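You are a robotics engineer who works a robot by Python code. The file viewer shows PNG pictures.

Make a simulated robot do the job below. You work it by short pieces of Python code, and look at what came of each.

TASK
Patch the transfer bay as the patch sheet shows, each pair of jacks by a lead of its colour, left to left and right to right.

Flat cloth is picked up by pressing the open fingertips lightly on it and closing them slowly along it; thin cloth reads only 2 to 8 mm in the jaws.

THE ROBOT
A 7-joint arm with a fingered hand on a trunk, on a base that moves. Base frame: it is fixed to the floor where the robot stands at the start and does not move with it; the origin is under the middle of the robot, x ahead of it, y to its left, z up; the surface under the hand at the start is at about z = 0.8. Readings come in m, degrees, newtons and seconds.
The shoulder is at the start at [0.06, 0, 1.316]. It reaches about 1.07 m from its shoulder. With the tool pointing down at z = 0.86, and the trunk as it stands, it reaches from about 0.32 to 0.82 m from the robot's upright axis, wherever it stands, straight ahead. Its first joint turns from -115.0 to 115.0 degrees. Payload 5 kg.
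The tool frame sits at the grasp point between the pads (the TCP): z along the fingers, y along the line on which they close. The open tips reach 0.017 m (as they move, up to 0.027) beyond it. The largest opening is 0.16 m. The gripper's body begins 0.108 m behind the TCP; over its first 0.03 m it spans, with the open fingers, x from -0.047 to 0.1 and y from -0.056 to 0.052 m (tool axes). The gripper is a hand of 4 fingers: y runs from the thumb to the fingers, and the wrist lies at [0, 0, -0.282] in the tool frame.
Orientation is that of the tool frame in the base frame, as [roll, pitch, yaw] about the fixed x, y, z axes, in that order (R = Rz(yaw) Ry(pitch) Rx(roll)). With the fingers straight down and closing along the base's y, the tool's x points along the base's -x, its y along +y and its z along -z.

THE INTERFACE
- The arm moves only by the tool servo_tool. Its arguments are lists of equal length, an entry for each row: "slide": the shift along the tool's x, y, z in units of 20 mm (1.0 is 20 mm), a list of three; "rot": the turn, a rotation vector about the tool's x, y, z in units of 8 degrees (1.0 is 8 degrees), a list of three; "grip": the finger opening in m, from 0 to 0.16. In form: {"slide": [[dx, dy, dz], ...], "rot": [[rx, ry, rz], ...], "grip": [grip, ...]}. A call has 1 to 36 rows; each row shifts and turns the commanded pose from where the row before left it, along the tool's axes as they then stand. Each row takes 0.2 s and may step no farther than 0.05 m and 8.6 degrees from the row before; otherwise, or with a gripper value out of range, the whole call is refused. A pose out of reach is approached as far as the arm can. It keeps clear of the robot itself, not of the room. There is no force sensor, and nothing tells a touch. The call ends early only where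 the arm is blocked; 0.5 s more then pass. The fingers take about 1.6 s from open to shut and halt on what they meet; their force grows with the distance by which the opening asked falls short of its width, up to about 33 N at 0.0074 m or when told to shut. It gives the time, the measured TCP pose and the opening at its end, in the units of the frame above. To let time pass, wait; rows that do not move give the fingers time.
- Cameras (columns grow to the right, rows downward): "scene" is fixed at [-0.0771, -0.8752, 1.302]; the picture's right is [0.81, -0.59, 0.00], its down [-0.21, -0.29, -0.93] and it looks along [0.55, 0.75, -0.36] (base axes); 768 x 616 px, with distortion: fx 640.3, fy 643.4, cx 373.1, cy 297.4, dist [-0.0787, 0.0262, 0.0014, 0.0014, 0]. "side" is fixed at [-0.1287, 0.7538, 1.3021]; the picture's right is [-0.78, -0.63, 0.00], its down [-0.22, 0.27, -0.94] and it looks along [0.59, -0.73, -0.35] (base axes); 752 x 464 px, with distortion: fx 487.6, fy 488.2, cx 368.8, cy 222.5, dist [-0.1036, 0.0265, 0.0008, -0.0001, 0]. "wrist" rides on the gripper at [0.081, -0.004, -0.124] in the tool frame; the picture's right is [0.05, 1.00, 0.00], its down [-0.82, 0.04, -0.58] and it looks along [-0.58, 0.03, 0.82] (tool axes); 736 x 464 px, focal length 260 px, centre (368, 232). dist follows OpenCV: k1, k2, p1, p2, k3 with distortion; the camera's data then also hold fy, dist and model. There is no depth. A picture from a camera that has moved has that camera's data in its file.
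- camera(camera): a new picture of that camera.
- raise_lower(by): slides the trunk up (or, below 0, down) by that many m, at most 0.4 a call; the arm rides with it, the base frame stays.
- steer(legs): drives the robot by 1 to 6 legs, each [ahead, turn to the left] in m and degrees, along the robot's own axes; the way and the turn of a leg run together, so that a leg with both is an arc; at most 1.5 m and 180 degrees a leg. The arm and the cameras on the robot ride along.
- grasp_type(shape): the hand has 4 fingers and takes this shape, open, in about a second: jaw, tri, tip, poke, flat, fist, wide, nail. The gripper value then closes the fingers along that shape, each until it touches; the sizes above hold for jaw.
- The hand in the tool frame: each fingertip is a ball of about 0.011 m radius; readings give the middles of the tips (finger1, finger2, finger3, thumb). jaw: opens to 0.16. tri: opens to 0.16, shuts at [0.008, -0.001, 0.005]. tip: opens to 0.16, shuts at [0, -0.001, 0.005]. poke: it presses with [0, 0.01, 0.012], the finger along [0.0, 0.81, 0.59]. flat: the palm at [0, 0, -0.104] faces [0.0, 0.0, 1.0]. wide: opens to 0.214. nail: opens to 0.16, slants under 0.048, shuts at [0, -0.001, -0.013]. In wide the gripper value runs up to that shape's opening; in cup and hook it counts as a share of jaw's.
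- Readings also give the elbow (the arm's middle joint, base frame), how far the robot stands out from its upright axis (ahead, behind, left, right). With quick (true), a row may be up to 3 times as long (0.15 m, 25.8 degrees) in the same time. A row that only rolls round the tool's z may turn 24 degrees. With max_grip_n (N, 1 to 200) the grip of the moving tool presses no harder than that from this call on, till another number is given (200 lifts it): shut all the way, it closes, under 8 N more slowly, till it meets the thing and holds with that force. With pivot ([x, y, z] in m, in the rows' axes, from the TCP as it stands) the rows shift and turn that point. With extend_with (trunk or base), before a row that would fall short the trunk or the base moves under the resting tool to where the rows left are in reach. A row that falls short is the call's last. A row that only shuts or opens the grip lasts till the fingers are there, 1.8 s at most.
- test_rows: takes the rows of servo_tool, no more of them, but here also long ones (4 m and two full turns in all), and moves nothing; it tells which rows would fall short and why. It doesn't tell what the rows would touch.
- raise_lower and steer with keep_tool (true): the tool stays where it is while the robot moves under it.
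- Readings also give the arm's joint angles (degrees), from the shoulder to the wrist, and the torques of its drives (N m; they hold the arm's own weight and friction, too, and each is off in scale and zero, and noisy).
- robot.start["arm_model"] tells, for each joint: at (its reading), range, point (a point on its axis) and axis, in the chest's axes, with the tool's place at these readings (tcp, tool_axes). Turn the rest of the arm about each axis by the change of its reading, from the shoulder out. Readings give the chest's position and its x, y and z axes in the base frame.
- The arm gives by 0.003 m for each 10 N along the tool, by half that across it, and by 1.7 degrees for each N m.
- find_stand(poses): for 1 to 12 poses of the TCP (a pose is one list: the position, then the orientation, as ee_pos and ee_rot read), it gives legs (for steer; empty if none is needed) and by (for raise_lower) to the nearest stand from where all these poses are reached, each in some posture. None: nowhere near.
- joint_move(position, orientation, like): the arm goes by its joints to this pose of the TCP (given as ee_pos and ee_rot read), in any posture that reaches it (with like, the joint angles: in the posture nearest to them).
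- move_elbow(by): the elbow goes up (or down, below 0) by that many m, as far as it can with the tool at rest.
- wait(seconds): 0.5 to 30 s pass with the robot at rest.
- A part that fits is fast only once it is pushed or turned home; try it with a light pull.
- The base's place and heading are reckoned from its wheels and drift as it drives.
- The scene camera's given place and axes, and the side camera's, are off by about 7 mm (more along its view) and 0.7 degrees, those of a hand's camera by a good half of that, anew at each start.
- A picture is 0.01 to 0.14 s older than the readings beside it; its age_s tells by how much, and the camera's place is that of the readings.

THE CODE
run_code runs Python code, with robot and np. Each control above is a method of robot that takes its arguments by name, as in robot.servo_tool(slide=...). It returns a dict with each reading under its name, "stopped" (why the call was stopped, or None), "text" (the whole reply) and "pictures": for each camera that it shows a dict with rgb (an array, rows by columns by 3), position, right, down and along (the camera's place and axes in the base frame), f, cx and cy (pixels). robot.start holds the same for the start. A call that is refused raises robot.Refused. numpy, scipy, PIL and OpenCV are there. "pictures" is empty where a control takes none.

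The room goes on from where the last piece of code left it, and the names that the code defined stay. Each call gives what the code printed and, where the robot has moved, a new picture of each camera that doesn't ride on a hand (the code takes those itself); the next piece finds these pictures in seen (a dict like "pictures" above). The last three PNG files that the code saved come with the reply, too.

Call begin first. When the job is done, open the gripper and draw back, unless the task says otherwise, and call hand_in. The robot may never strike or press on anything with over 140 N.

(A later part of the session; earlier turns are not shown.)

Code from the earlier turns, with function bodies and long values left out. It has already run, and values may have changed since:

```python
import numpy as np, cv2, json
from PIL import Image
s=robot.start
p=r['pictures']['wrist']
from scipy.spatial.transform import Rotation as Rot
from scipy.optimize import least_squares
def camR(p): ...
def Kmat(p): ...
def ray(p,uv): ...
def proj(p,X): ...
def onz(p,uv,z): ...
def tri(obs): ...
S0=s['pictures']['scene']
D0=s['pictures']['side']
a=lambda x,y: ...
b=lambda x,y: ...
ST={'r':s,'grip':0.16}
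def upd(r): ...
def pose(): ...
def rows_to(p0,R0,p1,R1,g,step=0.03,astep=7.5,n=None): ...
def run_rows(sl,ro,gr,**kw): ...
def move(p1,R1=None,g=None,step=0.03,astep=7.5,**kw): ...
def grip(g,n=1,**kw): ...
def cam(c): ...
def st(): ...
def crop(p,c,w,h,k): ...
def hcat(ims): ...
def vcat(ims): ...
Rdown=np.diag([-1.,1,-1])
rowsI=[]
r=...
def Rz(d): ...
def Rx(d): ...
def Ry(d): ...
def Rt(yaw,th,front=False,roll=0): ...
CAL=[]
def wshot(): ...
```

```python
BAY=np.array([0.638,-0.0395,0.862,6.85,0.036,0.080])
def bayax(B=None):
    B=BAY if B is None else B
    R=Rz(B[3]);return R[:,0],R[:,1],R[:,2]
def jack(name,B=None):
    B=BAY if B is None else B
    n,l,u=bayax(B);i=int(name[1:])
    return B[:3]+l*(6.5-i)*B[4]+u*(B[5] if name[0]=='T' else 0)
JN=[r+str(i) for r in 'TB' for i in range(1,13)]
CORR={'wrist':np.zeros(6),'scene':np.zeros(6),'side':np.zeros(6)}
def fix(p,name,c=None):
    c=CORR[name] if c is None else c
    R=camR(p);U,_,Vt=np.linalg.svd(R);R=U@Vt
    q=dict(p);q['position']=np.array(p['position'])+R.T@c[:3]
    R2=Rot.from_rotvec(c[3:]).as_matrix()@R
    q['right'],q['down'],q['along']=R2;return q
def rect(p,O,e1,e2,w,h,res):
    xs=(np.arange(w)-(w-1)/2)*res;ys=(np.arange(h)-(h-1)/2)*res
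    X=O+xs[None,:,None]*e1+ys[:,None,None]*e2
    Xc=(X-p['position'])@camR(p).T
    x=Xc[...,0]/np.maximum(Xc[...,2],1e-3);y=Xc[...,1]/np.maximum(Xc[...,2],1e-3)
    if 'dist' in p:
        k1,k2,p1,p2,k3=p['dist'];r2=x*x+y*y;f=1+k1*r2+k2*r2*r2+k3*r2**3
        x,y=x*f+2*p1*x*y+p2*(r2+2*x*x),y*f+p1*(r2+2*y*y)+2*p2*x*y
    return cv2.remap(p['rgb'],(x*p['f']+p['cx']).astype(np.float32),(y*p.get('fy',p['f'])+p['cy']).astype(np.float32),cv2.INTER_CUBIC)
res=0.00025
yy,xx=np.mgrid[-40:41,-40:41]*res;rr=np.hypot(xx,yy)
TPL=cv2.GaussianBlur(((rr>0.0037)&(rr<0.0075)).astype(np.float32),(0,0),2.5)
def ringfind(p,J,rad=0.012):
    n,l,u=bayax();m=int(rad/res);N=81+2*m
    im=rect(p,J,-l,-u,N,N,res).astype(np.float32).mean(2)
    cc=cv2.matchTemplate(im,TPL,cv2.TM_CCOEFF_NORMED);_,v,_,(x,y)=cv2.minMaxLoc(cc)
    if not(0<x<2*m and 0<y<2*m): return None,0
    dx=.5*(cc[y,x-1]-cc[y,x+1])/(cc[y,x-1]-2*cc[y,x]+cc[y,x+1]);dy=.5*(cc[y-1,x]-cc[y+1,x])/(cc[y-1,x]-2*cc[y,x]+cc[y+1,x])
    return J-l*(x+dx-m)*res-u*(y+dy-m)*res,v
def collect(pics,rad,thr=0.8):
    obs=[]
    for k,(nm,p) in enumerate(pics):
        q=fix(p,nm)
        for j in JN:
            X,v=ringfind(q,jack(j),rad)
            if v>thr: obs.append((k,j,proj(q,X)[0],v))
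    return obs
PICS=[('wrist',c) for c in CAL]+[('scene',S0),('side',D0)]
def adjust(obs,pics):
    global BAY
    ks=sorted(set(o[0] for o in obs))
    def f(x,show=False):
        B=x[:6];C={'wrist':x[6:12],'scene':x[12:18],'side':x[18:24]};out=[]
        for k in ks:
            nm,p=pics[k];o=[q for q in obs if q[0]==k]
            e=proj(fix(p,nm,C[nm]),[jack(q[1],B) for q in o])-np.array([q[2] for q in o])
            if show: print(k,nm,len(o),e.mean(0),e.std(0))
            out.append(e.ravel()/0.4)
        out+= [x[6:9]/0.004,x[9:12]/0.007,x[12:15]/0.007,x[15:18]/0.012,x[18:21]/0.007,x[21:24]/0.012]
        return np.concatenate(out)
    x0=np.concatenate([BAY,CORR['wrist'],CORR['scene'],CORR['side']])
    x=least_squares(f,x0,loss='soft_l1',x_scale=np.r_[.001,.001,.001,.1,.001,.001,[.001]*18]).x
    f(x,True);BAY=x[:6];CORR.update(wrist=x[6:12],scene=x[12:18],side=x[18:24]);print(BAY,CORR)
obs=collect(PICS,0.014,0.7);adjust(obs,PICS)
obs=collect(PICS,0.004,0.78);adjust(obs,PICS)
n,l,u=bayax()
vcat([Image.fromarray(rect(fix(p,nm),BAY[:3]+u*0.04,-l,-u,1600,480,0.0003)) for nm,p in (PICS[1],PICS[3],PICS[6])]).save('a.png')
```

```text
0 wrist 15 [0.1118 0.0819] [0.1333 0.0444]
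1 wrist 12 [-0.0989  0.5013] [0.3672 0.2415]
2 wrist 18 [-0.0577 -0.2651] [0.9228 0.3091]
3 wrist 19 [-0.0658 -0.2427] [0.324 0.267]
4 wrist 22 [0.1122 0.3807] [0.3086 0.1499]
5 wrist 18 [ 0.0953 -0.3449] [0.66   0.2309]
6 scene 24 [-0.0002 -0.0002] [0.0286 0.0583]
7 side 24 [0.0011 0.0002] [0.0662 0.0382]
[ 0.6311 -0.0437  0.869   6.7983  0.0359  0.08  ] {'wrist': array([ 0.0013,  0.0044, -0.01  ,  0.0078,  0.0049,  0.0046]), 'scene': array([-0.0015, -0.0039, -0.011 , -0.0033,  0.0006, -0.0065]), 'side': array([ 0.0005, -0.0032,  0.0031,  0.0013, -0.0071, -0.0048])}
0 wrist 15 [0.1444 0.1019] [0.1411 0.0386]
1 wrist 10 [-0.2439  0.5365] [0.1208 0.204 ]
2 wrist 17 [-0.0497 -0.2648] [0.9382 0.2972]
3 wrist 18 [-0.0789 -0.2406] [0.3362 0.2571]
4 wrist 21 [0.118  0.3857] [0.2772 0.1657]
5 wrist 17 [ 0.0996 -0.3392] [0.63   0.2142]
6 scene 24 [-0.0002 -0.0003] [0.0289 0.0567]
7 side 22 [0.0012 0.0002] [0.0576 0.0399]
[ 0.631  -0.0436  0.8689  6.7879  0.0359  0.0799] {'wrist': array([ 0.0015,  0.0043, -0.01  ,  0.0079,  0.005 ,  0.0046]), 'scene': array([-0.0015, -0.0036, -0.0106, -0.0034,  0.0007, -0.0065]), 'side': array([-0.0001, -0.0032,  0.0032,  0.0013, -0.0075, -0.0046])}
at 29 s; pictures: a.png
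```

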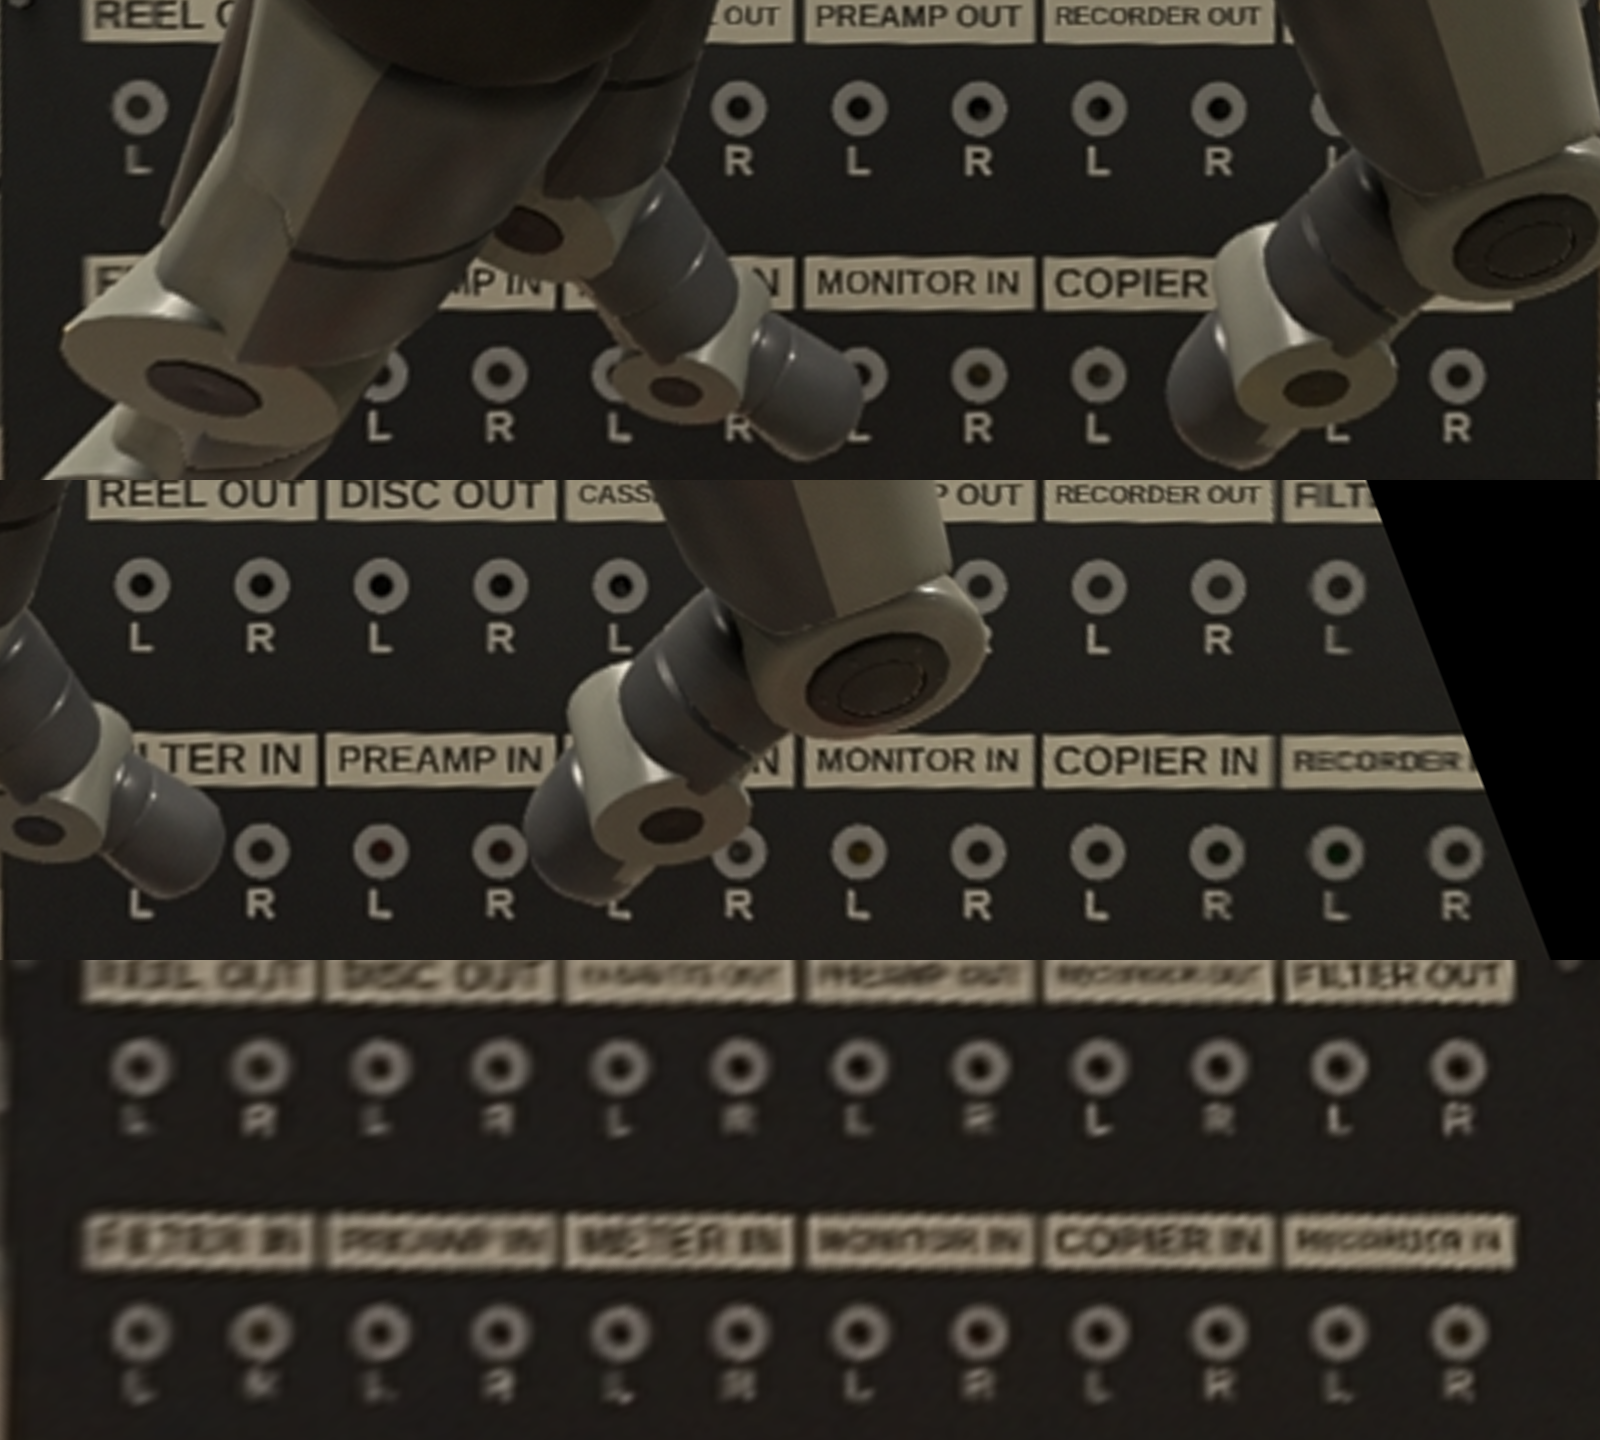

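```python
def Rspin(yaw,th,sp): return Rt(yaw,th)@Rz(sp)
for P,y,th,sp in [([0.50,-0.12,1.0],7,45,0),([0.50,-0.12,1.0],7,50,60),([0.52,-0.12,1.0],7,55,110),([0.56,-0.15,0.95],7,60,180),([0.58,-0.12,0.91],7,50,180),([0.56,-0.02,0.93],7,65,180),([0.55,-0.15,0.95],30,60,180),([0.52,-0.12,1.0],7,55,240)]:
    move(P,Rspin(y,th,sp)); upd(robot.wait(seconds=0.5)); st(); CAL.append(wshot())
vcat([hcat([Image.fromarray(c['rgb']) for c in CAL[i:i+2]]) for i in (6,8,10,12)]).save('a.png')
```

```text
30.8 [0.4982, -0.1185, 1.0017] [-180.0, 45.1, -173.0] g 0.0598 q [74.5, 50.6, 41.4, 146.0, -1.7, -40.5, -127.5] ch [-0.0, 0.0002, 1.3164]
33.6 [0.5012, -0.1218, 0.9993] [134.2, 22.3, 117.5] g 0.0598 q [92.6, 69.9, 53.3, 146.0, 10.7, -41.7, -99.1] ch [0.0002, -0.0011, 1.3154]
35.9 [0.5214, -0.1204, 0.9981] [126.7, -16.4, 85.3] g 0.0598 q [103.7, 90.3, 59.2, 144.3, 20.8, -43.9, -76.6] ch [0.0003, 0.0003, 1.3144]
38.8 [0.5593, -0.1496, 0.951] [179.8, -60.3, 7.0] g 0.0598 q [108.1, 106.0, 57.2, 132.8, 15.6, -35.4, -22.7] ch [-0.0001, -0.0002, 1.3171]
40.1 [0.5779, -0.1191, 0.9093] [-179.5, -49.9, 6.6] g 0.0598 q [94.7, 103.3, 58.8, 129.1, 28.4, -46.6, -17.7] ch [-0.0002, -0.0002, 1.3171]
42.8 [0.5606, -0.0213, 0.9293] [179.4, -64.9, 7.5] g 0.0598 q [87.1, 105.6, 45.9, 135.8, -8.0, -60.5, 17.0] ch [-0.0004, 0.0, 1.3146]
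44.8 [0.5507, -0.1511, 0.9507] [180.0, -59.7, 29.8] g 0.0598 q [100.5, 89.3, 55.3, 121.9, -37.2, 3.7, 14.1] ch [-0.0003, 0.0002, 1.3146]
47.7 [0.5204, -0.1191, 1.0002] [-128.7, -24.3, -64.4] g 0.0598 q [102.4, 88.0, 58.4, 144.4, 17.9, -43.2, 57.2] ch [-0.0004, 0.0001, 1.3146]
at 48 s; pictures: scene, side, a.png
```

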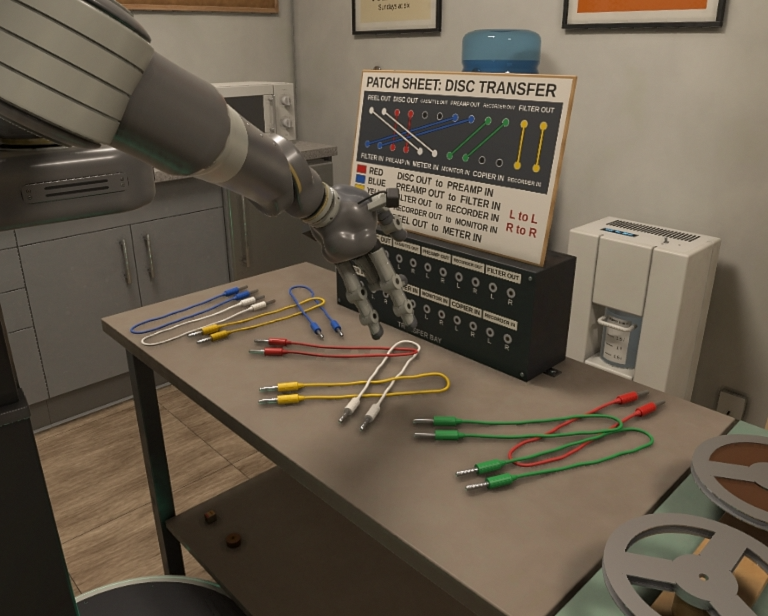

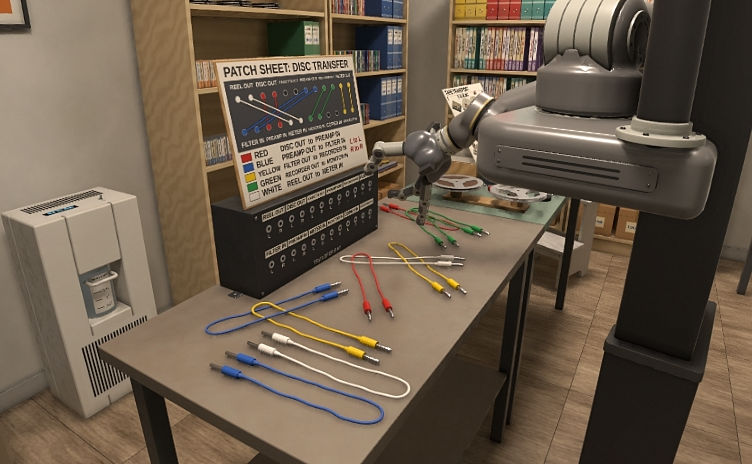

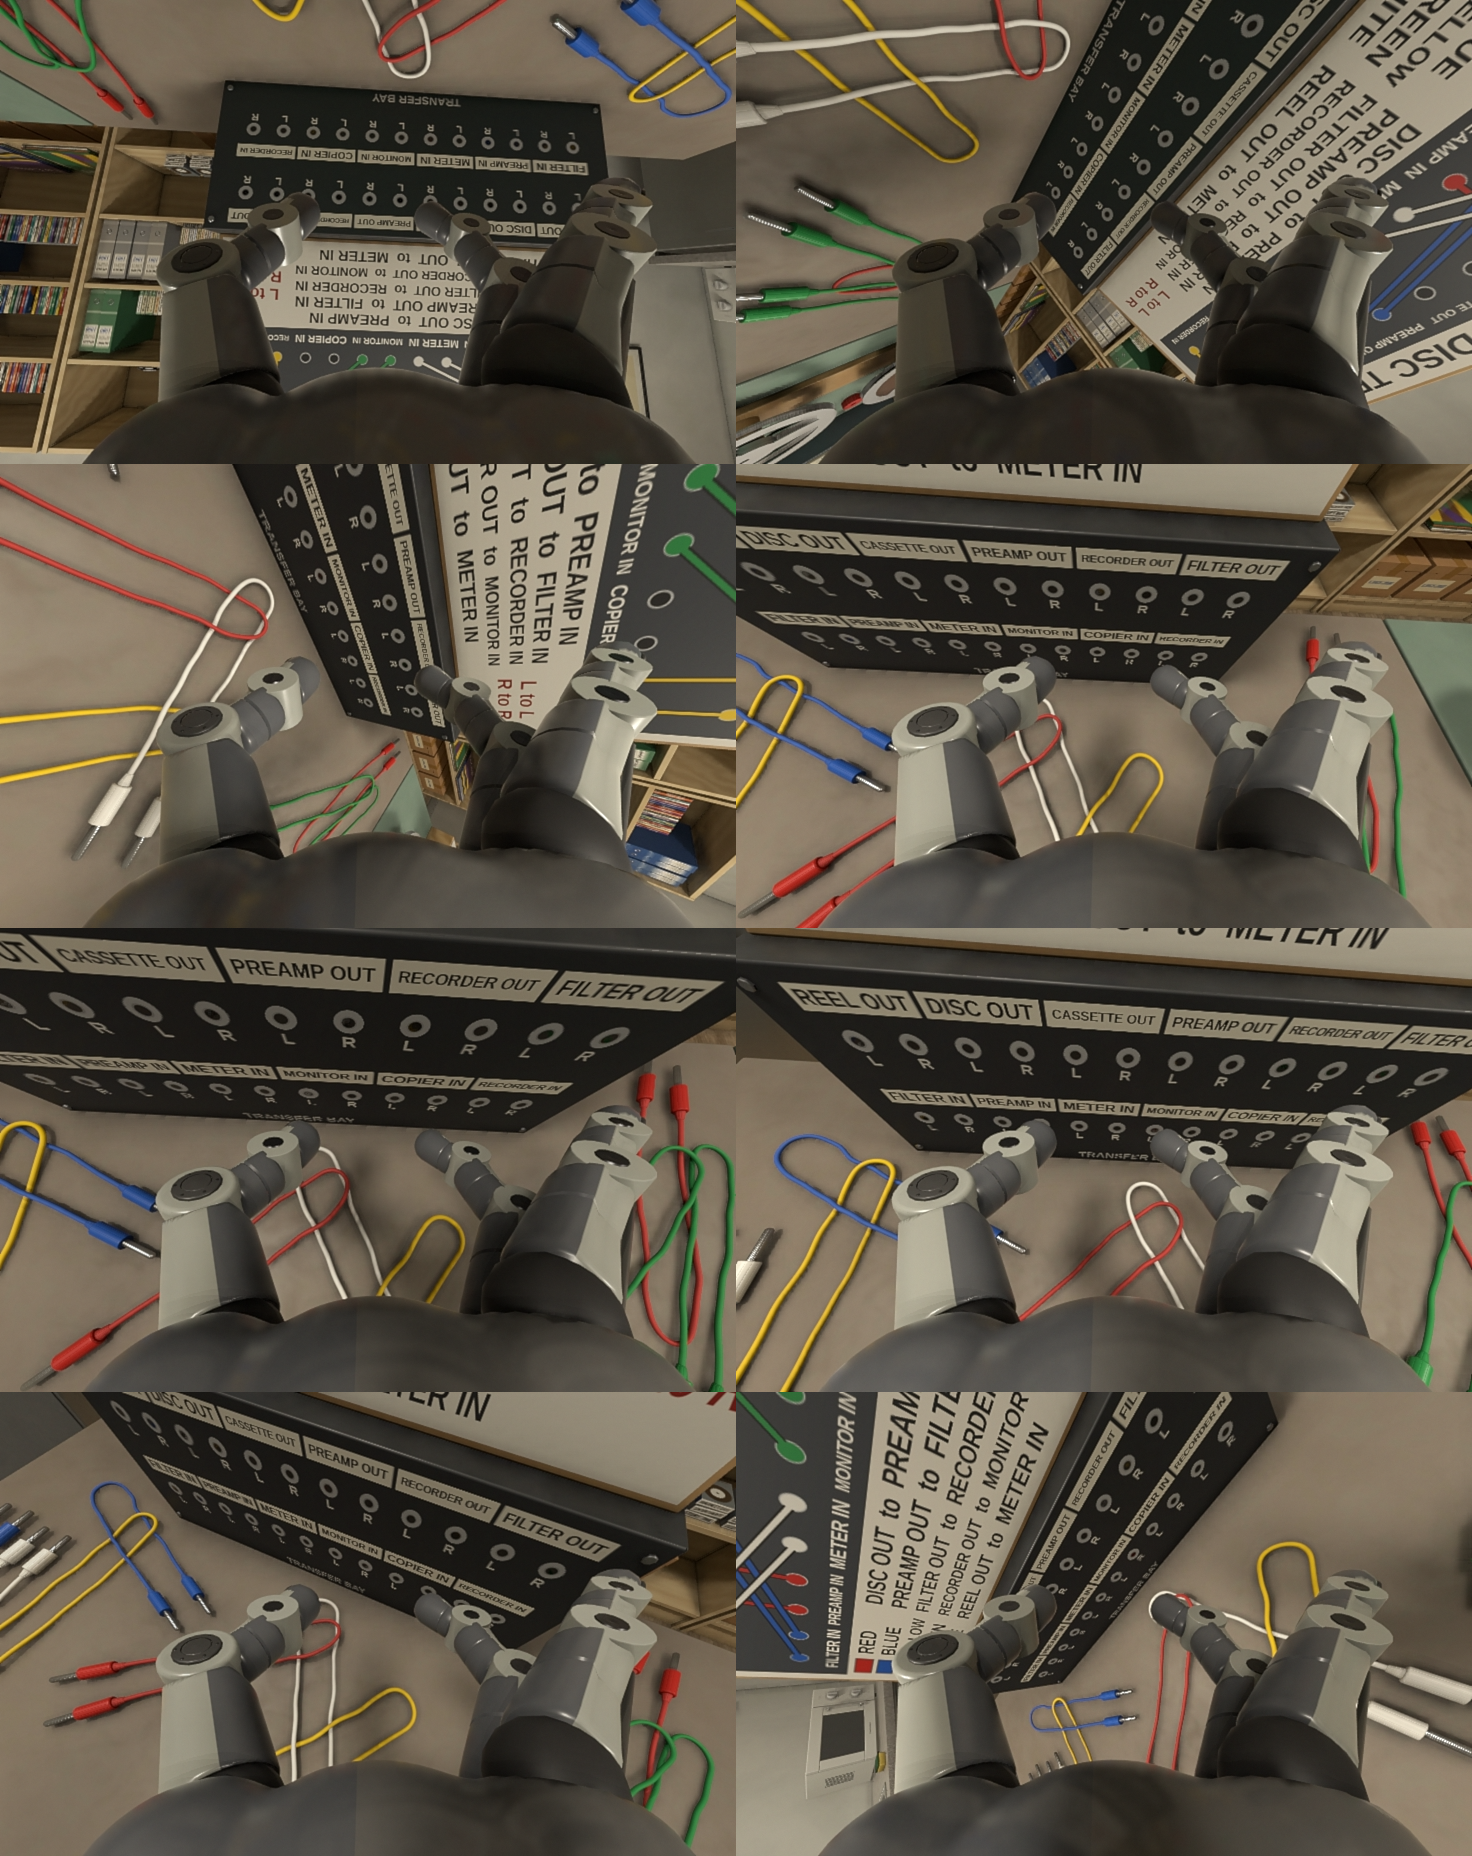

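```python
BAY[4]=0.036;BAY[5]=0.08
CORR['wrist']*=0.3; BAY[:3]=[0.636,-0.041,0.864]
def pnp(p,nm,rads=(0.014,0.003),thr=0.72,prior=0.01,verbose=False):
    q=fix(p,nm)
    for rad in rads:
        o=[]
        for j in JN:
            X,v=ringfind(q,jack(j),rad)
            if v>thr:o.append((jack(j),proj(q,X)[0]))
        if len(o)<4: return None,len(o),9
        X=np.array([a for a,b in o]);U=np.array([b for a,b in o])
        def f(c): return np.r_[((proj(fix(q,nm,c),X)-U)/0.15).ravel(),c[:3]/prior,c[3:]/(prior*3)]
        c=least_squares(f,np.zeros(6),loss='cauchy',x_scale=0.001).x
        q=fix(q,nm,c);e=np.linalg.norm(proj(q,X)-U,axis=1)
    return q,len(o),np.median(e)
Q=[]
for c in CAL:
    q,n_,e=pnp(c,'wrist',(0.014,0.008,0.003));Q.append(q);print(n_,round(e,3))
B0=BAY.copy()
def resid(x,use):
    Rb=Rot.from_rotvec([0,0,x[3]]).as_matrix();out=[]
    for c,q in zip(CAL,Q):
        if q is None: continue
        pos=Rb@(q['position']-B0[:3])+B0[:3]+x[:3];R=camR(q)@Rb.T
        if use=='cam': m=fix(c,'wrist',x[4:10]);mp,mR=m['position'],camR(m)
        else:
            m=fix(dict(position=c['tp']+c['tR']@WP,right=c['tR']@WR[0],down=c['tR']@WR[1],along=c['tR']@WR[2]),'wrist',x[4:10]);mp,mR=m['position'],camR(m)
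        out.append(np.r_[(pos-mp)*1000,Rot.from_matrix(R.T@mR).as_rotvec()*1000/3])
    return np.array(out)
WP=np.mean([c['tR'].T@(c['position']-c['tp']) for c in CAL],0);WR=np.mean([camR(c)@c['tR'] for c in CAL],0)
print(WP,WR)
sol={}
for use in('cam','tool'):
    x=least_squares(lambda x:resid(x,use).ravel(),np.zeros(10),x_scale=0.001).x;sol[use]=x
    print(use,x,B0[:3]+x[:3]);print(resid(x,use).round(1));print(resid(x,use).std(0))
```

```text
15 0.033
11 0.045
17 0.048
19 0.035
22 0.037
18 0.048
21 0.034
16 0.039
15 0.037
23 0.067
21 0.088
22 0.069
21 0.099
19 0.059
[ 0.0808 -0.0043 -0.1245] [[ 0.0511  0.9987  0.0002]
 [-0.8155  0.0418 -0.5773]
 [-0.5765  0.0293  0.8166]]
cam [-0.0073 -0.003   0.0007  0.0033  0.0007  0.0009 -0.0111  0.0036  0.0011  0.006 ] [ 0.6287 -0.044   0.8647]
[[ 0.4 -0.2  0.2  0.3  0.2  0. ]
 [-0.1 -0.2  0.5 -0.4 -0.  -0.2]
 [ 1.2 -1.5 -0.6  0.1  0.4  0. ]
 [-1.4  0.4 -0.8 -0.4 -0.5 -0.3]
 [ 0.3 -0.   0.1 -0.   0.   0.3]
 [-1.   1.  -0.6 -0.3 -0.2 -0. ]
 [ 0.5  0.5  0.1 -0.1  0.3 -0.2]
 [ 0.8 -0.   0.   0.1  0.3  0.3]
 [ 0.3  1.1 -0.   0.4 -0.9 -0.2]
 [ 0.   0.5  0.9  0.1  0.2 -0.4]
 [-1.6  0.3 -0.5 -0.9 -0.6  0.2]
 [ 0.3 -0.7  0.2  0.3  0.7  0.3]
 [ 0.1 -1.2 -0.6  0.5  0.5 -0.3]
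 [ 0.4  0.3  1.  -0.3  0.3  0.4]]
[0.7734 0.7218 0.5363 0.3624 0.4267 0.2694]
tool [-0.0068 -0.004   0.0007  0.0035  0.0005  0.0009 -0.0108  0.0036  0.001   0.006 ] [ 0.6292 -0.045   0.8647]
[[ 0.2 -0.3  0.3 -0.2  0.8 -0.2]
 [-0.2  0.6  0.2 -0.2 -0.2 -0.3]
 [ 0.4 -0.1  0.5 -0.4  0.9  0.1]
 [-0.4 -0.5  0.3  0.  -0.2 -0.2]
 [-0.1  0.4  0.7  0.  -0.4 -0.2]
 [-0.3  0.6 -0.2  0.2 -0.1 -0.2]
 [ 0.4 -1.1 -0.9  0.1  0.2  0.1]
 [ 0.9  0.2 -0.7  0.2 -0.2 -0.3]
 [-2.1  0.3  0.2 -0.1 -1.1 -0.1]
 [-0.3 -0.5 -0.2 -0.   0.3  0.2]
 [ 0.4 -0.2  0.  -1.4 -0.9 -0.5]
 [ 1.4 -0.1  0.5  0.1  0.8  0.2]
 [ 0.3  0.4 -0.3  0.3  0.   0.6]
 [-0.7  0.2 -0.5  0.3 -0.1  0.8]]
[0.7857 0.461  0.4672 0.4137 0.5699 0.341 ]
at 48 s; pictures: none, as the robot has not moved
```

```python
x=(sol['cam']+sol['tool'])/2
BAY[:3]=B0[:3]+x[:3];BAY[3]=B0[3]+np.degrees(x[3]);CORR['wrist']=x[4:10];print(BAY)
m=fix(dict(position=WP,right=WR[0],down=WR[1],along=WR[2]),'wrist');CP=m['position'];CR=camR(m);print(CP,CR)
def wcam(p):
    a=fix(p,'wrist');q=dict(a)
    q['position']=(a['position']+p['tp']+p['tR']@CP)/2
    U,_,Vt=np.linalg.svd(camR(a)+CR@p['tR'].T);R=U@Vt
    q['right'],q['down'],q['along']=R
    q['tR']=R.T@CR;q['tp']=q['position']-q['tR']@CP
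    return q
for nm,P in(('scene',S0),('side',D0)):
    q,n_,e=pnp(P,nm,(0.014,0.004,0.003),prior=0.007);R=camR(P)
    CORR[nm]=np.r_[R@(q['position']-P['position']),Rot.from_matrix(camR(q)@R.T).as_rotvec()];print(nm,n_,e,CORR[nm])
move([0.52,-0.12,1.0],Rspin(7,35,180))
TOP=[]
for P in [[0.50,-0.45,0.93],[0.50,-0.25,0.93],[0.50,-0.05,0.93],[0.50,0.15,0.93],[0.50,0.38,0.93]]:
    move(P,Rt(7,25,True)); upd(robot.wait(seconds=0.5)); st(); TOP.append(wcam(wshot()))
vcat([hcat([Image.fromarray(c['rgb']) for c in TOP[i:i+2]]) for i in (0,2,4)]).save('a.png')
def topmap(p,z=0.803,O=(0.49,0),w=1500,h=600,res=0.0008):
    return rect(p,np.array([O[0],O[1],z]),np.array([0,-1.,0]),np.array([-1.,0,0]),w,h,res)
vcat([Image.fromarray(topmap(fix(S0,'scene'))),Image.fromarray(topmap(fix(D0,'side')))]).save('b.png')
```

```text
[ 0.629  -0.0445  0.8647  6.9828  0.036   0.08  ]
[ 0.0864 -0.004  -0.134 ] [[ 0.0553  0.9985  0.0046]
 [-0.8131  0.0477 -0.5802]
 [-0.5795  0.0284  0.8145]]
scene 24 0.02769542485347651 [-0.0006 -0.0009 -0.0144 -0.0018  0.0025 -0.0064]
side 24 0.03676244142922393 [ 0.0042  0.0007  0.0044  0.0013 -0.0057 -0.0031]
53.4 [0.4982, -0.4521, 0.9288] [179.8, -25.0, 6.8] g 0.0598 q [74.0, 57.7, 24.4, 96.3, 2.8, 22.0, 7.9] ch [-0.0003, -0.0001, 1.3146]
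55.9 [0.5014, -0.2491, 0.9303] [-179.6, -25.0, 7.0] g 0.0598 q [66.3, 49.6, 29.2, 123.9, 15.6, -4.7, 20.3] ch [-0.0004, 0.0, 1.3146]
58.2 [0.4992, -0.0504, 0.9312] [-180.0, -25.4, 6.5] g 0.0598 q [46.9, 49.8, 35.0, 138.5, 34.9, -32.0, 37.5] ch [-0.0004, 0.0, 1.3146]
60.5 [0.4989, 0.1502, 0.9291] [179.9, -24.8, 7.4] g 0.0598 q [17.6, 53.9, 40.8, 134.8, 61.4, -47.7, 48.7] ch [-0.0003, 0.0002, 1.3143]
63.0 [0.501, 0.3809, 0.9284] [179.6, -24.7, 6.8] g 0.0598 q [-11.3, 62.1, 44.9, 111.1, 90.6, -57.3, 44.6] ch [-0.0, 0.0009, 1.315]
at 63 s; pictures: scene, side, a.png, b.png
```

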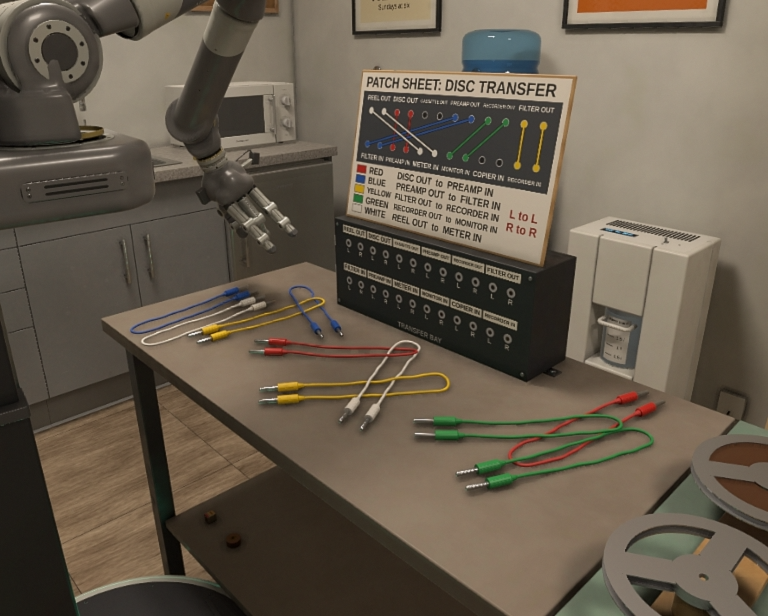

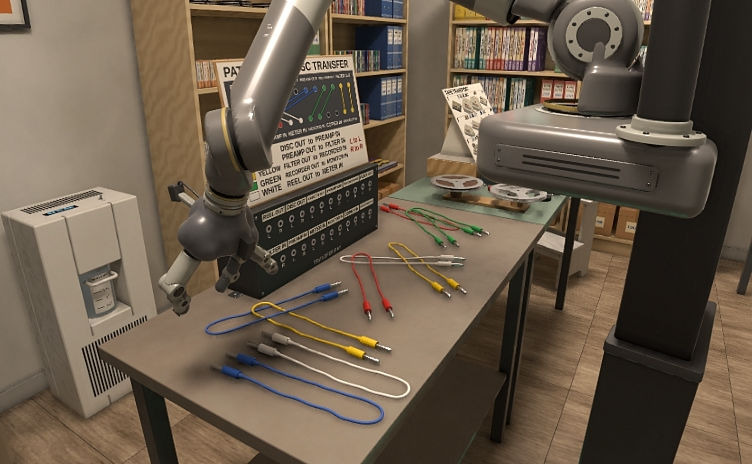

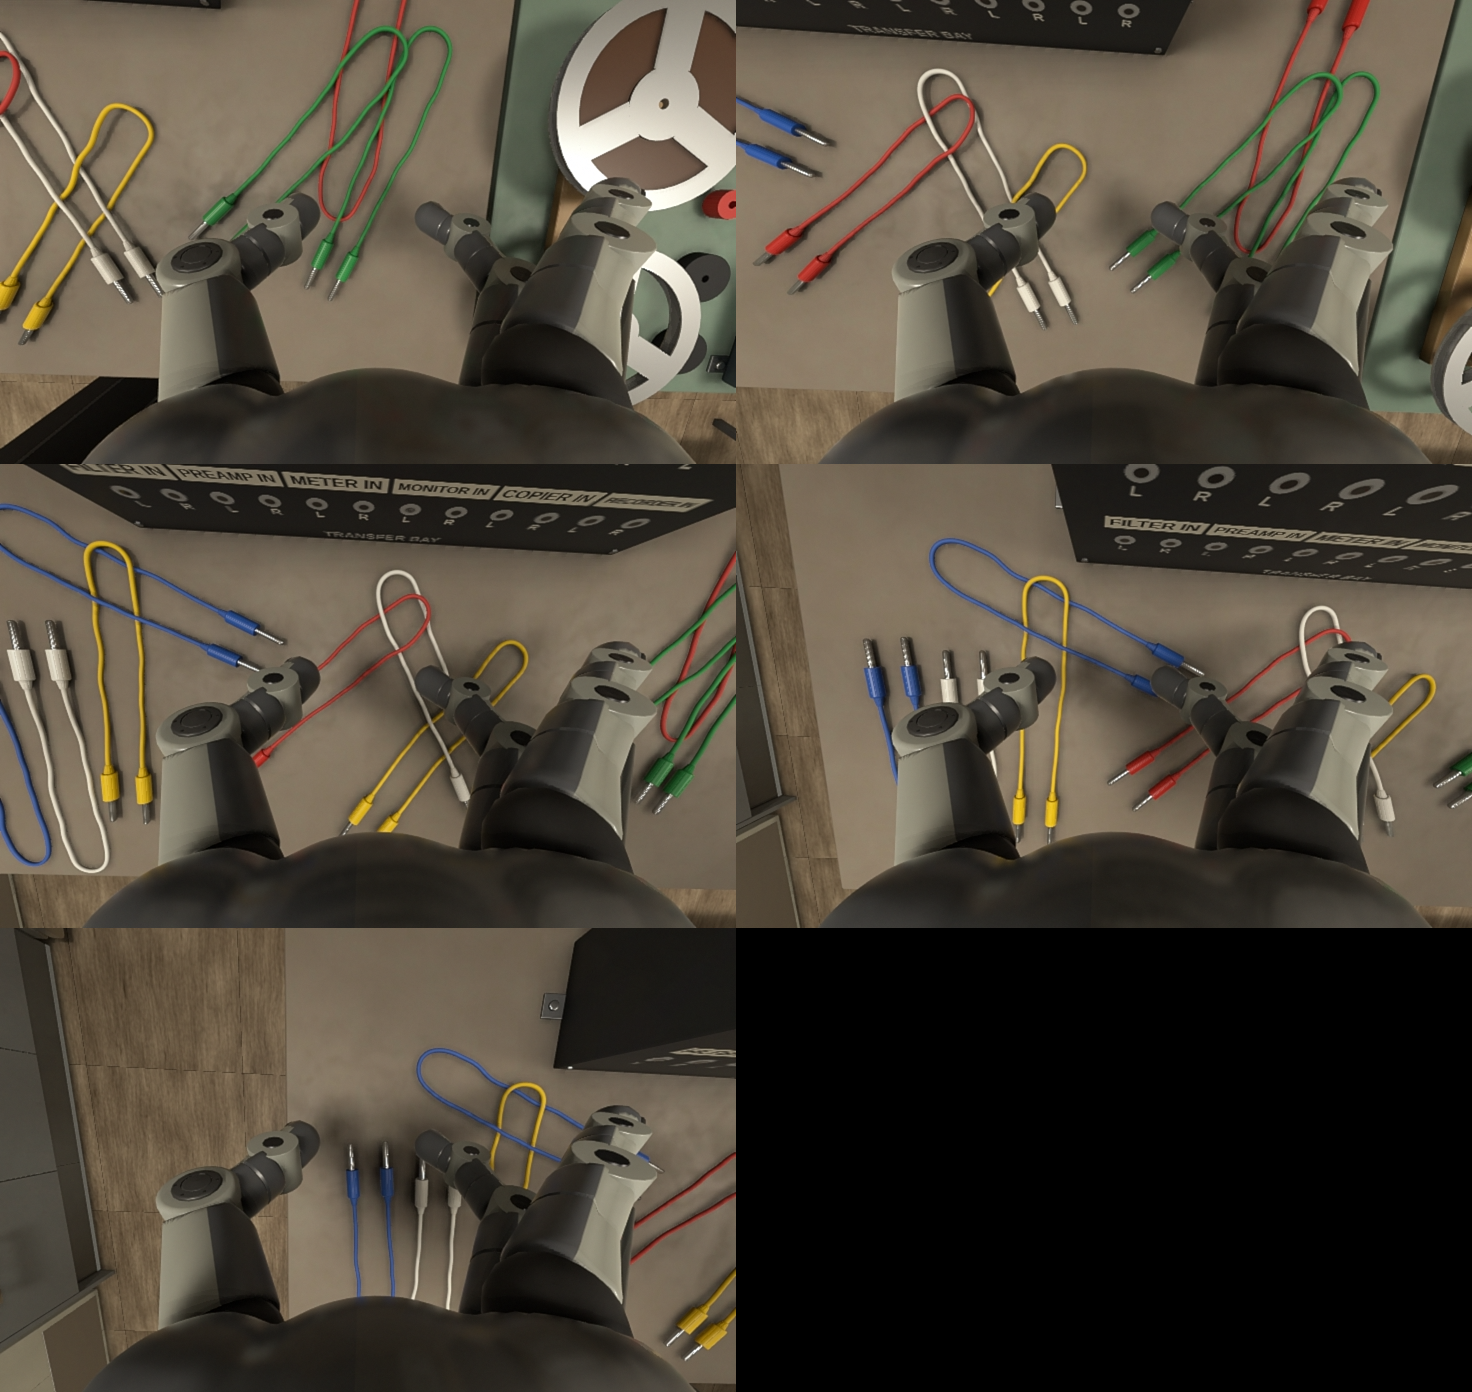

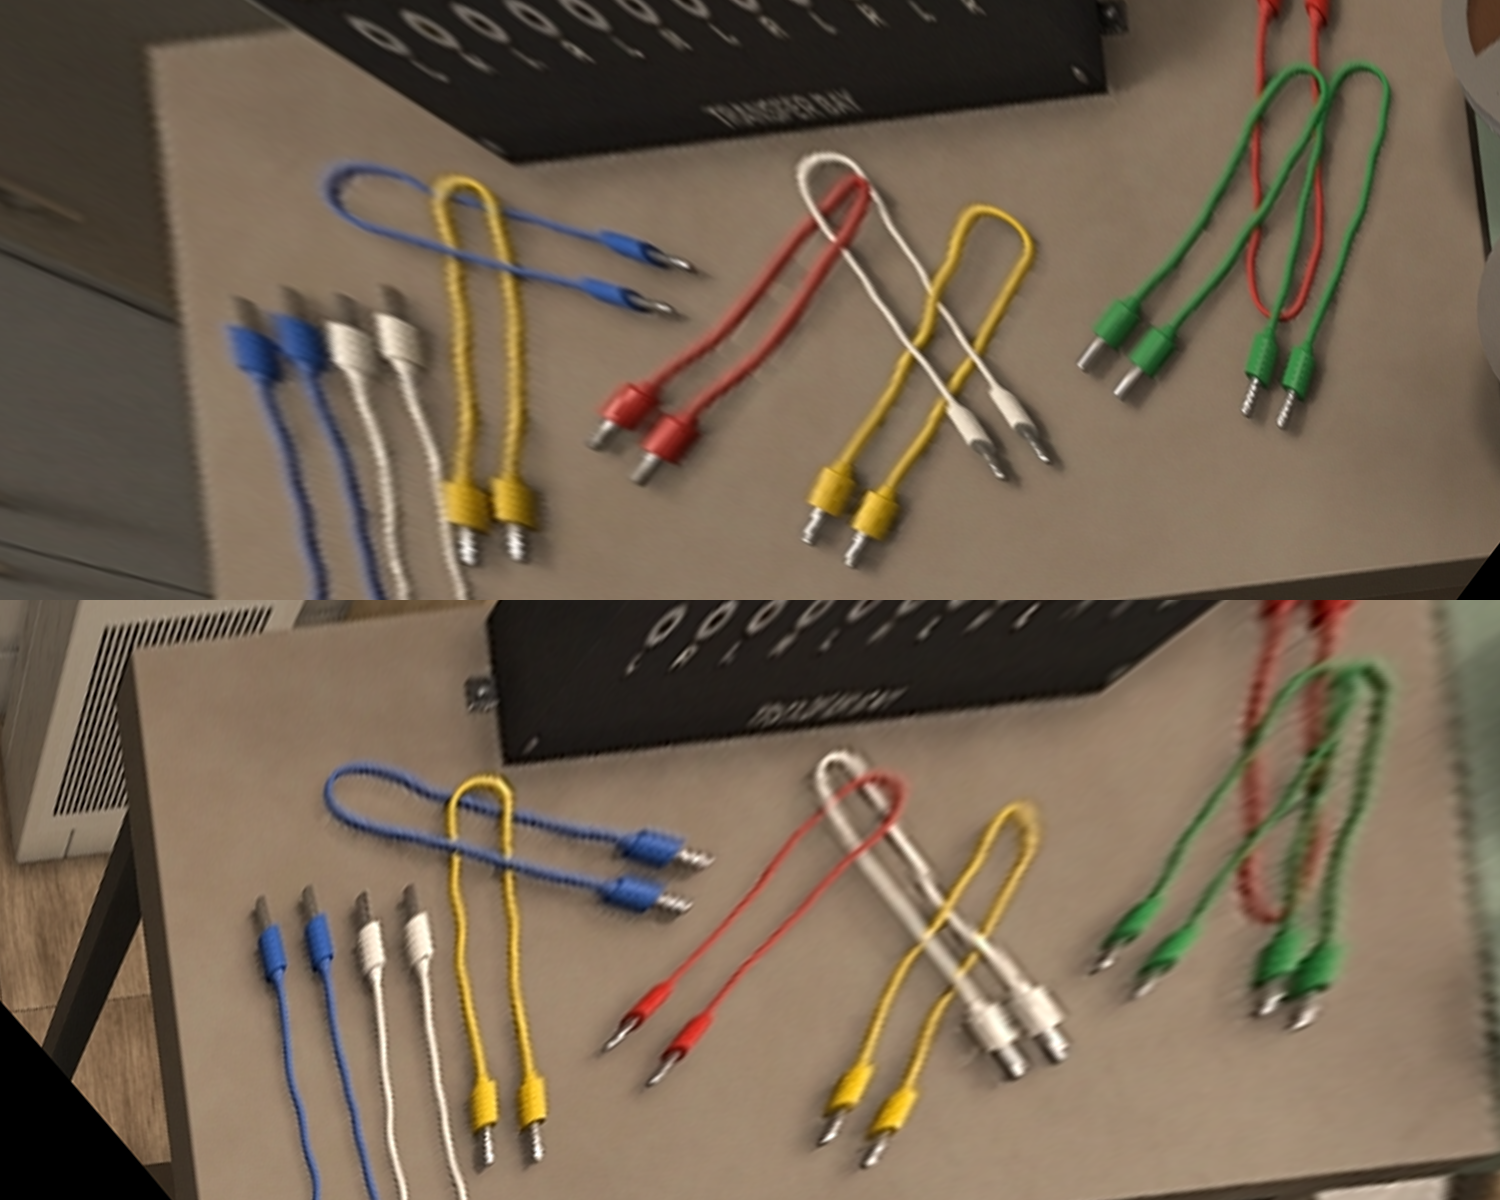

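```python
V=[]
move([0.46,0.385,0.86],Rt(7,45,True),g=0.05);upd(robot.wait(seconds=0.5));st();V.append(wcam(wshot()))
move([0.43,0.385,0.835],Rt(7,45,True));upd(robot.wait(seconds=0.5));st();V.append(wcam(wshot()))
move([0.41,0.35,0.835],Rt(7,45,True));upd(robot.wait(seconds=0.5));st();V.append(wcam(wshot()))
from PIL import ImageDraw
def local(p,O,yaw,z=0.807,w=500,h=600,res=0.0002,grid=True):
    R=Rz(yaw);im=Image.fromarray(rect(p,np.array([O[0],O[1],z]),-R[:,1],-R[:,0],w,h,res))
    if grid:
        d=ImageDraw.Draw(im);k=0.01/res
        for i in range(-30,31):
            for j in range(-30,31):
                x_,y_=w/2+i*k,h/2+j*k
                if 0<=x_<w and 0<=y_<h: d.ellipse((x_-1,y_-1,x_+1,y_+1),fill=(0,255,255) if(i or j) else (255,0,255))
    return im
hcat([local(v,(0.46,0.37),7) for v in V+[TOP[3]]]).save('a.png')
Image.fromarray(V[1]['rgb']).save('b.png')
print([v['position'] for v in V+[TOP[3]]])
```

```text
64.5 [0.4609, 0.3853, 0.8613] [-179.5, -45.2, 6.7] g 0.0494 q [-27.1, 73.1, 33.5, 115.3, 70.2, -82.4, 88.5] ch [0.0009, 0.0007, 1.3149]
66.1 [0.4285, 0.3862, 0.8354] [-180.0, -44.7, 6.9] g 0.0497 q [-30.1, 76.9, 33.1, 114.7, 71.3, -85.8, 92.5] ch [0.0008, 0.0006, 1.3132]
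67.5 [0.4094, 0.3494, 0.8343] [-179.9, -45.1, 7.1] g 0.0497 q [-29.4, 76.9, 31.4, 120.8, 69.8, -90.1, 99.3] ch [0.0008, 0.0006, 1.3135]
[array([0.4263, 0.3842, 1.0176]), array([0.3959, 0.3859, 0.9908]), array([0.3752, 0.3487, 0.9902]), array([0.5204, 0.1578, 1.0858])]
at 67 s; pictures: scene, side, a.png, b.png
```

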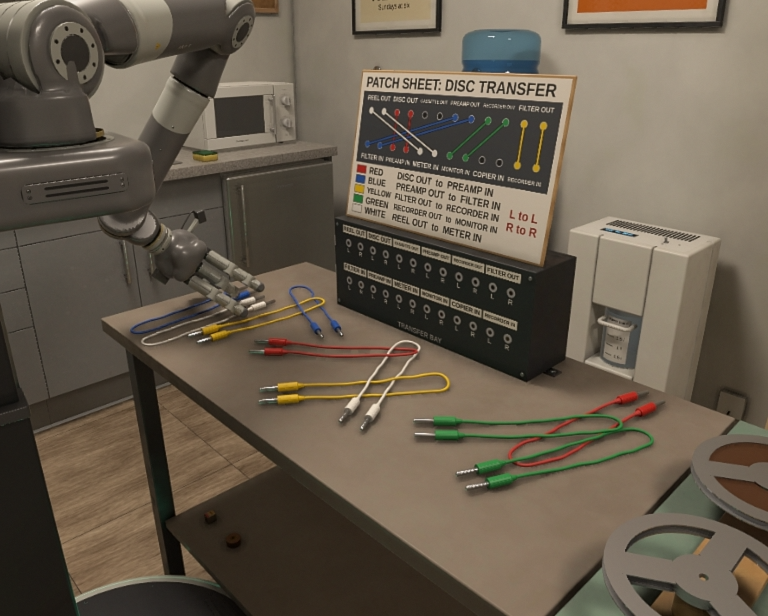

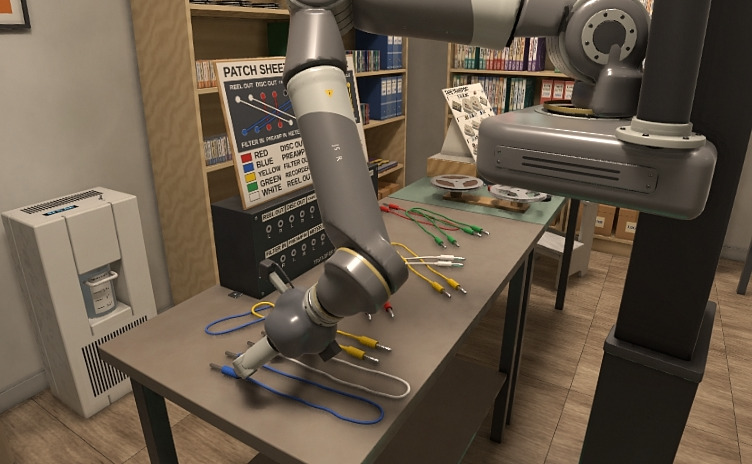

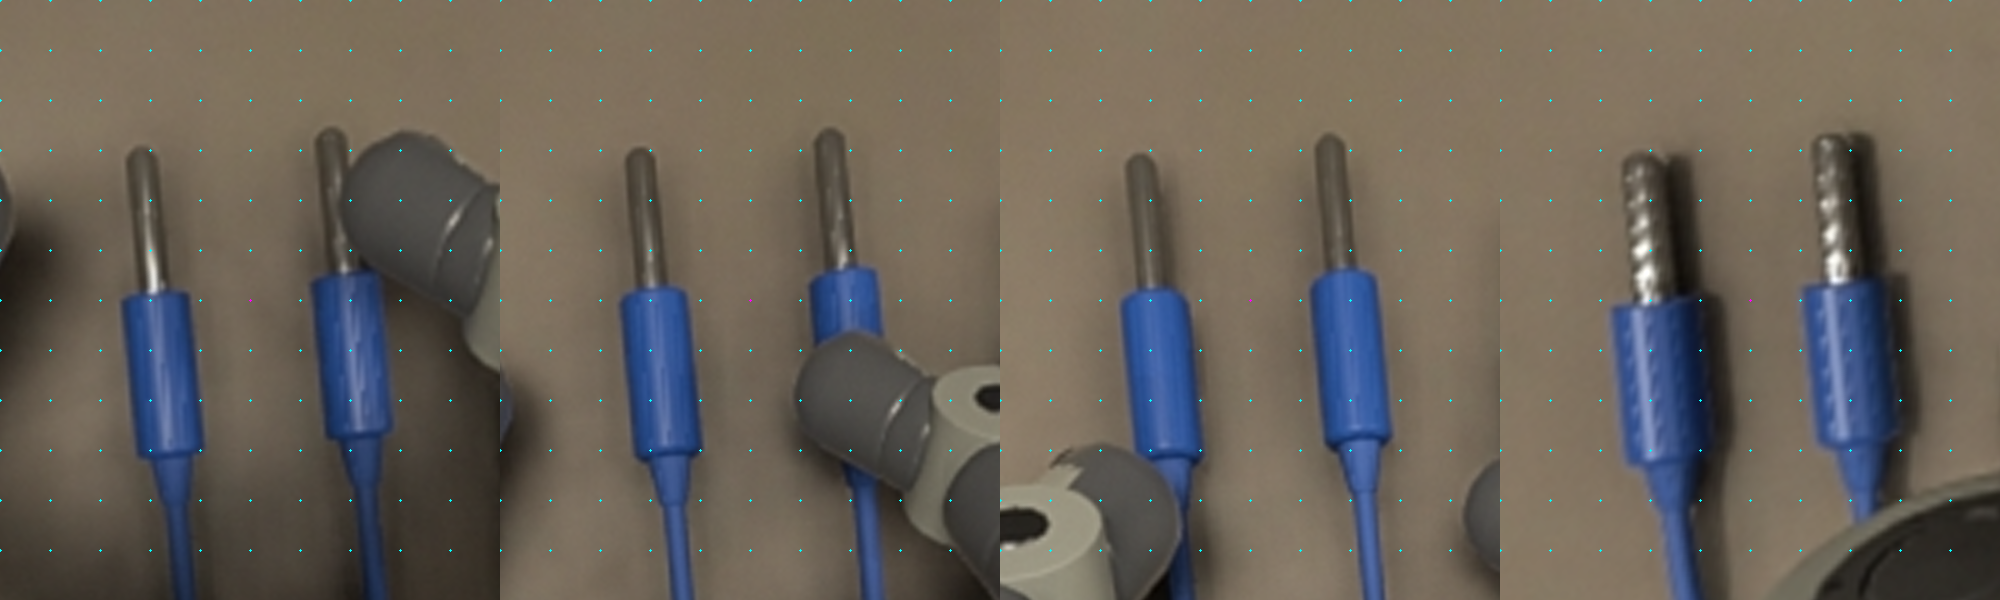

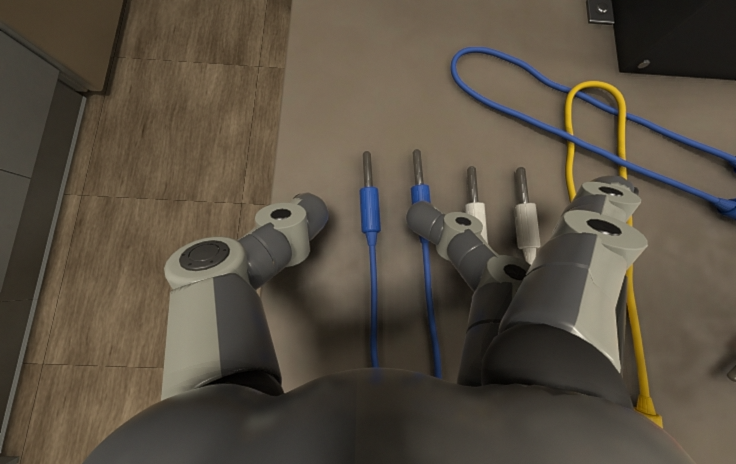

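```python
PC=np.array([0,-0.001,0.005]);ZT=0.800
def loc2w(O,yaw,px,py,w=500,h=600,res=0.0002,z=0.807):
    R=Rz(yaw);return np.array([O[0],O[1],z])-R[:,1]*(px-(w-1)/2)*res-R[:,0]*(py-(h-1)/2)*res
tip_=loc2w((0.46,0.37),7,140,148);rear_=loc2w((0.46,0.37),7,169,456)
ax=(tip_-rear_)/np.linalg.norm(tip_-rear_);yaw=np.degrees(np.arctan2(ax[1],ax[0]));print(tip_,rear_,np.linalg.norm(tip_-rear_),yaw)
G=rear_+ax*0.012;G[2]=ZT+0.0125
R=Rt(yaw,45,True,-5)
move(G-R@PC+[0,0,0.02]+R[:,1]*-0.0015,R,g=0.023);st()
move(G-R@PC+R[:,1]*-0.0015,R,step=0.007);st()
def ftw():
    p,R=pose();return np.array(ST['r']['fingertips'])@R.T+p
print(ftw())
w1=wcam(wshot())
grip(0.0,max_grip_n=15);st();print(ST['r']['fingertips'],ftw())
w2=wcam(wshot())
p0,R0=pose()
move(p0+[0,0,0.04],R,step=0.008);st();print(ST['r']['fingertips'])
w3=wcam(wshot());sd=fix(cam('side'),'side');sc=fix(cam('scene'),'scene')
c=pose()[0]
vcat([hcat([crop(w,(368,190),200,200,3) for w in(w1,w2,w3)]),hcat([crop(sd,proj(sd,c)[0],150,100,6),crop(sc,proj(sc,c)[0],150,100,6)])]).save('a.png')
```

```text
[0.4874 0.3954 0.807 ] [0.427  0.3822 0.807 ] 0.06187244944238109 12.37887473667884
68.3 [0.4358, 0.3828, 0.8359] [172.6, -44.9, 17.7] g 0.0259 q [-30.9, 76.2, 31.5, 114.7, 70.5, -84.8, 85.7] ch [0.0007, 0.0007, 1.3135]
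69.4 [0.4356, 0.3862, 0.8192] [172.5, -45.0, 17.9] g 0.0244 q [-31.0, 78.5, 31.4, 112.6, 69.7, -85.1, 85.4] ch [-0.0001, -0.0003, 1.3133]
[[0.4739 0.2731 0.8606]
 [0.4441 0.3651 0.8166]
 [0.4326 0.2579 0.8195]
 [0.4332 0.4095 0.8146]]
71.5 [0.4365, 0.3869, 0.8198] [172.6, -45.0, 17.9] g 0.0063 q [-31.1, 78.5, 31.5, 112.6, 69.7, -85.1, 85.4] ch [0.0001, -0.0001, 1.3131]
[[0.0297, 0.1197, -0.0082], [0.0, 0.0131, 0.0062], [-0.0297, 0.1241, -0.014], [0.0005, -0.0128, 0.0045]] [[0.4768 0.2763 0.8575]
 [0.4437 0.3747 0.8166]
 [0.4337 0.2586 0.8199]
 [0.4372 0.3999 0.8158]]
73.3 [0.4366, 0.3851, 0.8563] [173.2, -44.7, 17.1] g 0.0 q [-30.0, 73.2, 32.9, 116.8, 71.8, -84.2, 84.6] ch [0.0009, -0.0002, 1.313]
[[0.0299, 0.1158, -0.008], [0.0006, 0.009, 0.0049], [-0.0305, 0.116, -0.0086], [0.0005, -0.0079, 0.0044]]
at 73 s; pictures: scene, side, a.png
```

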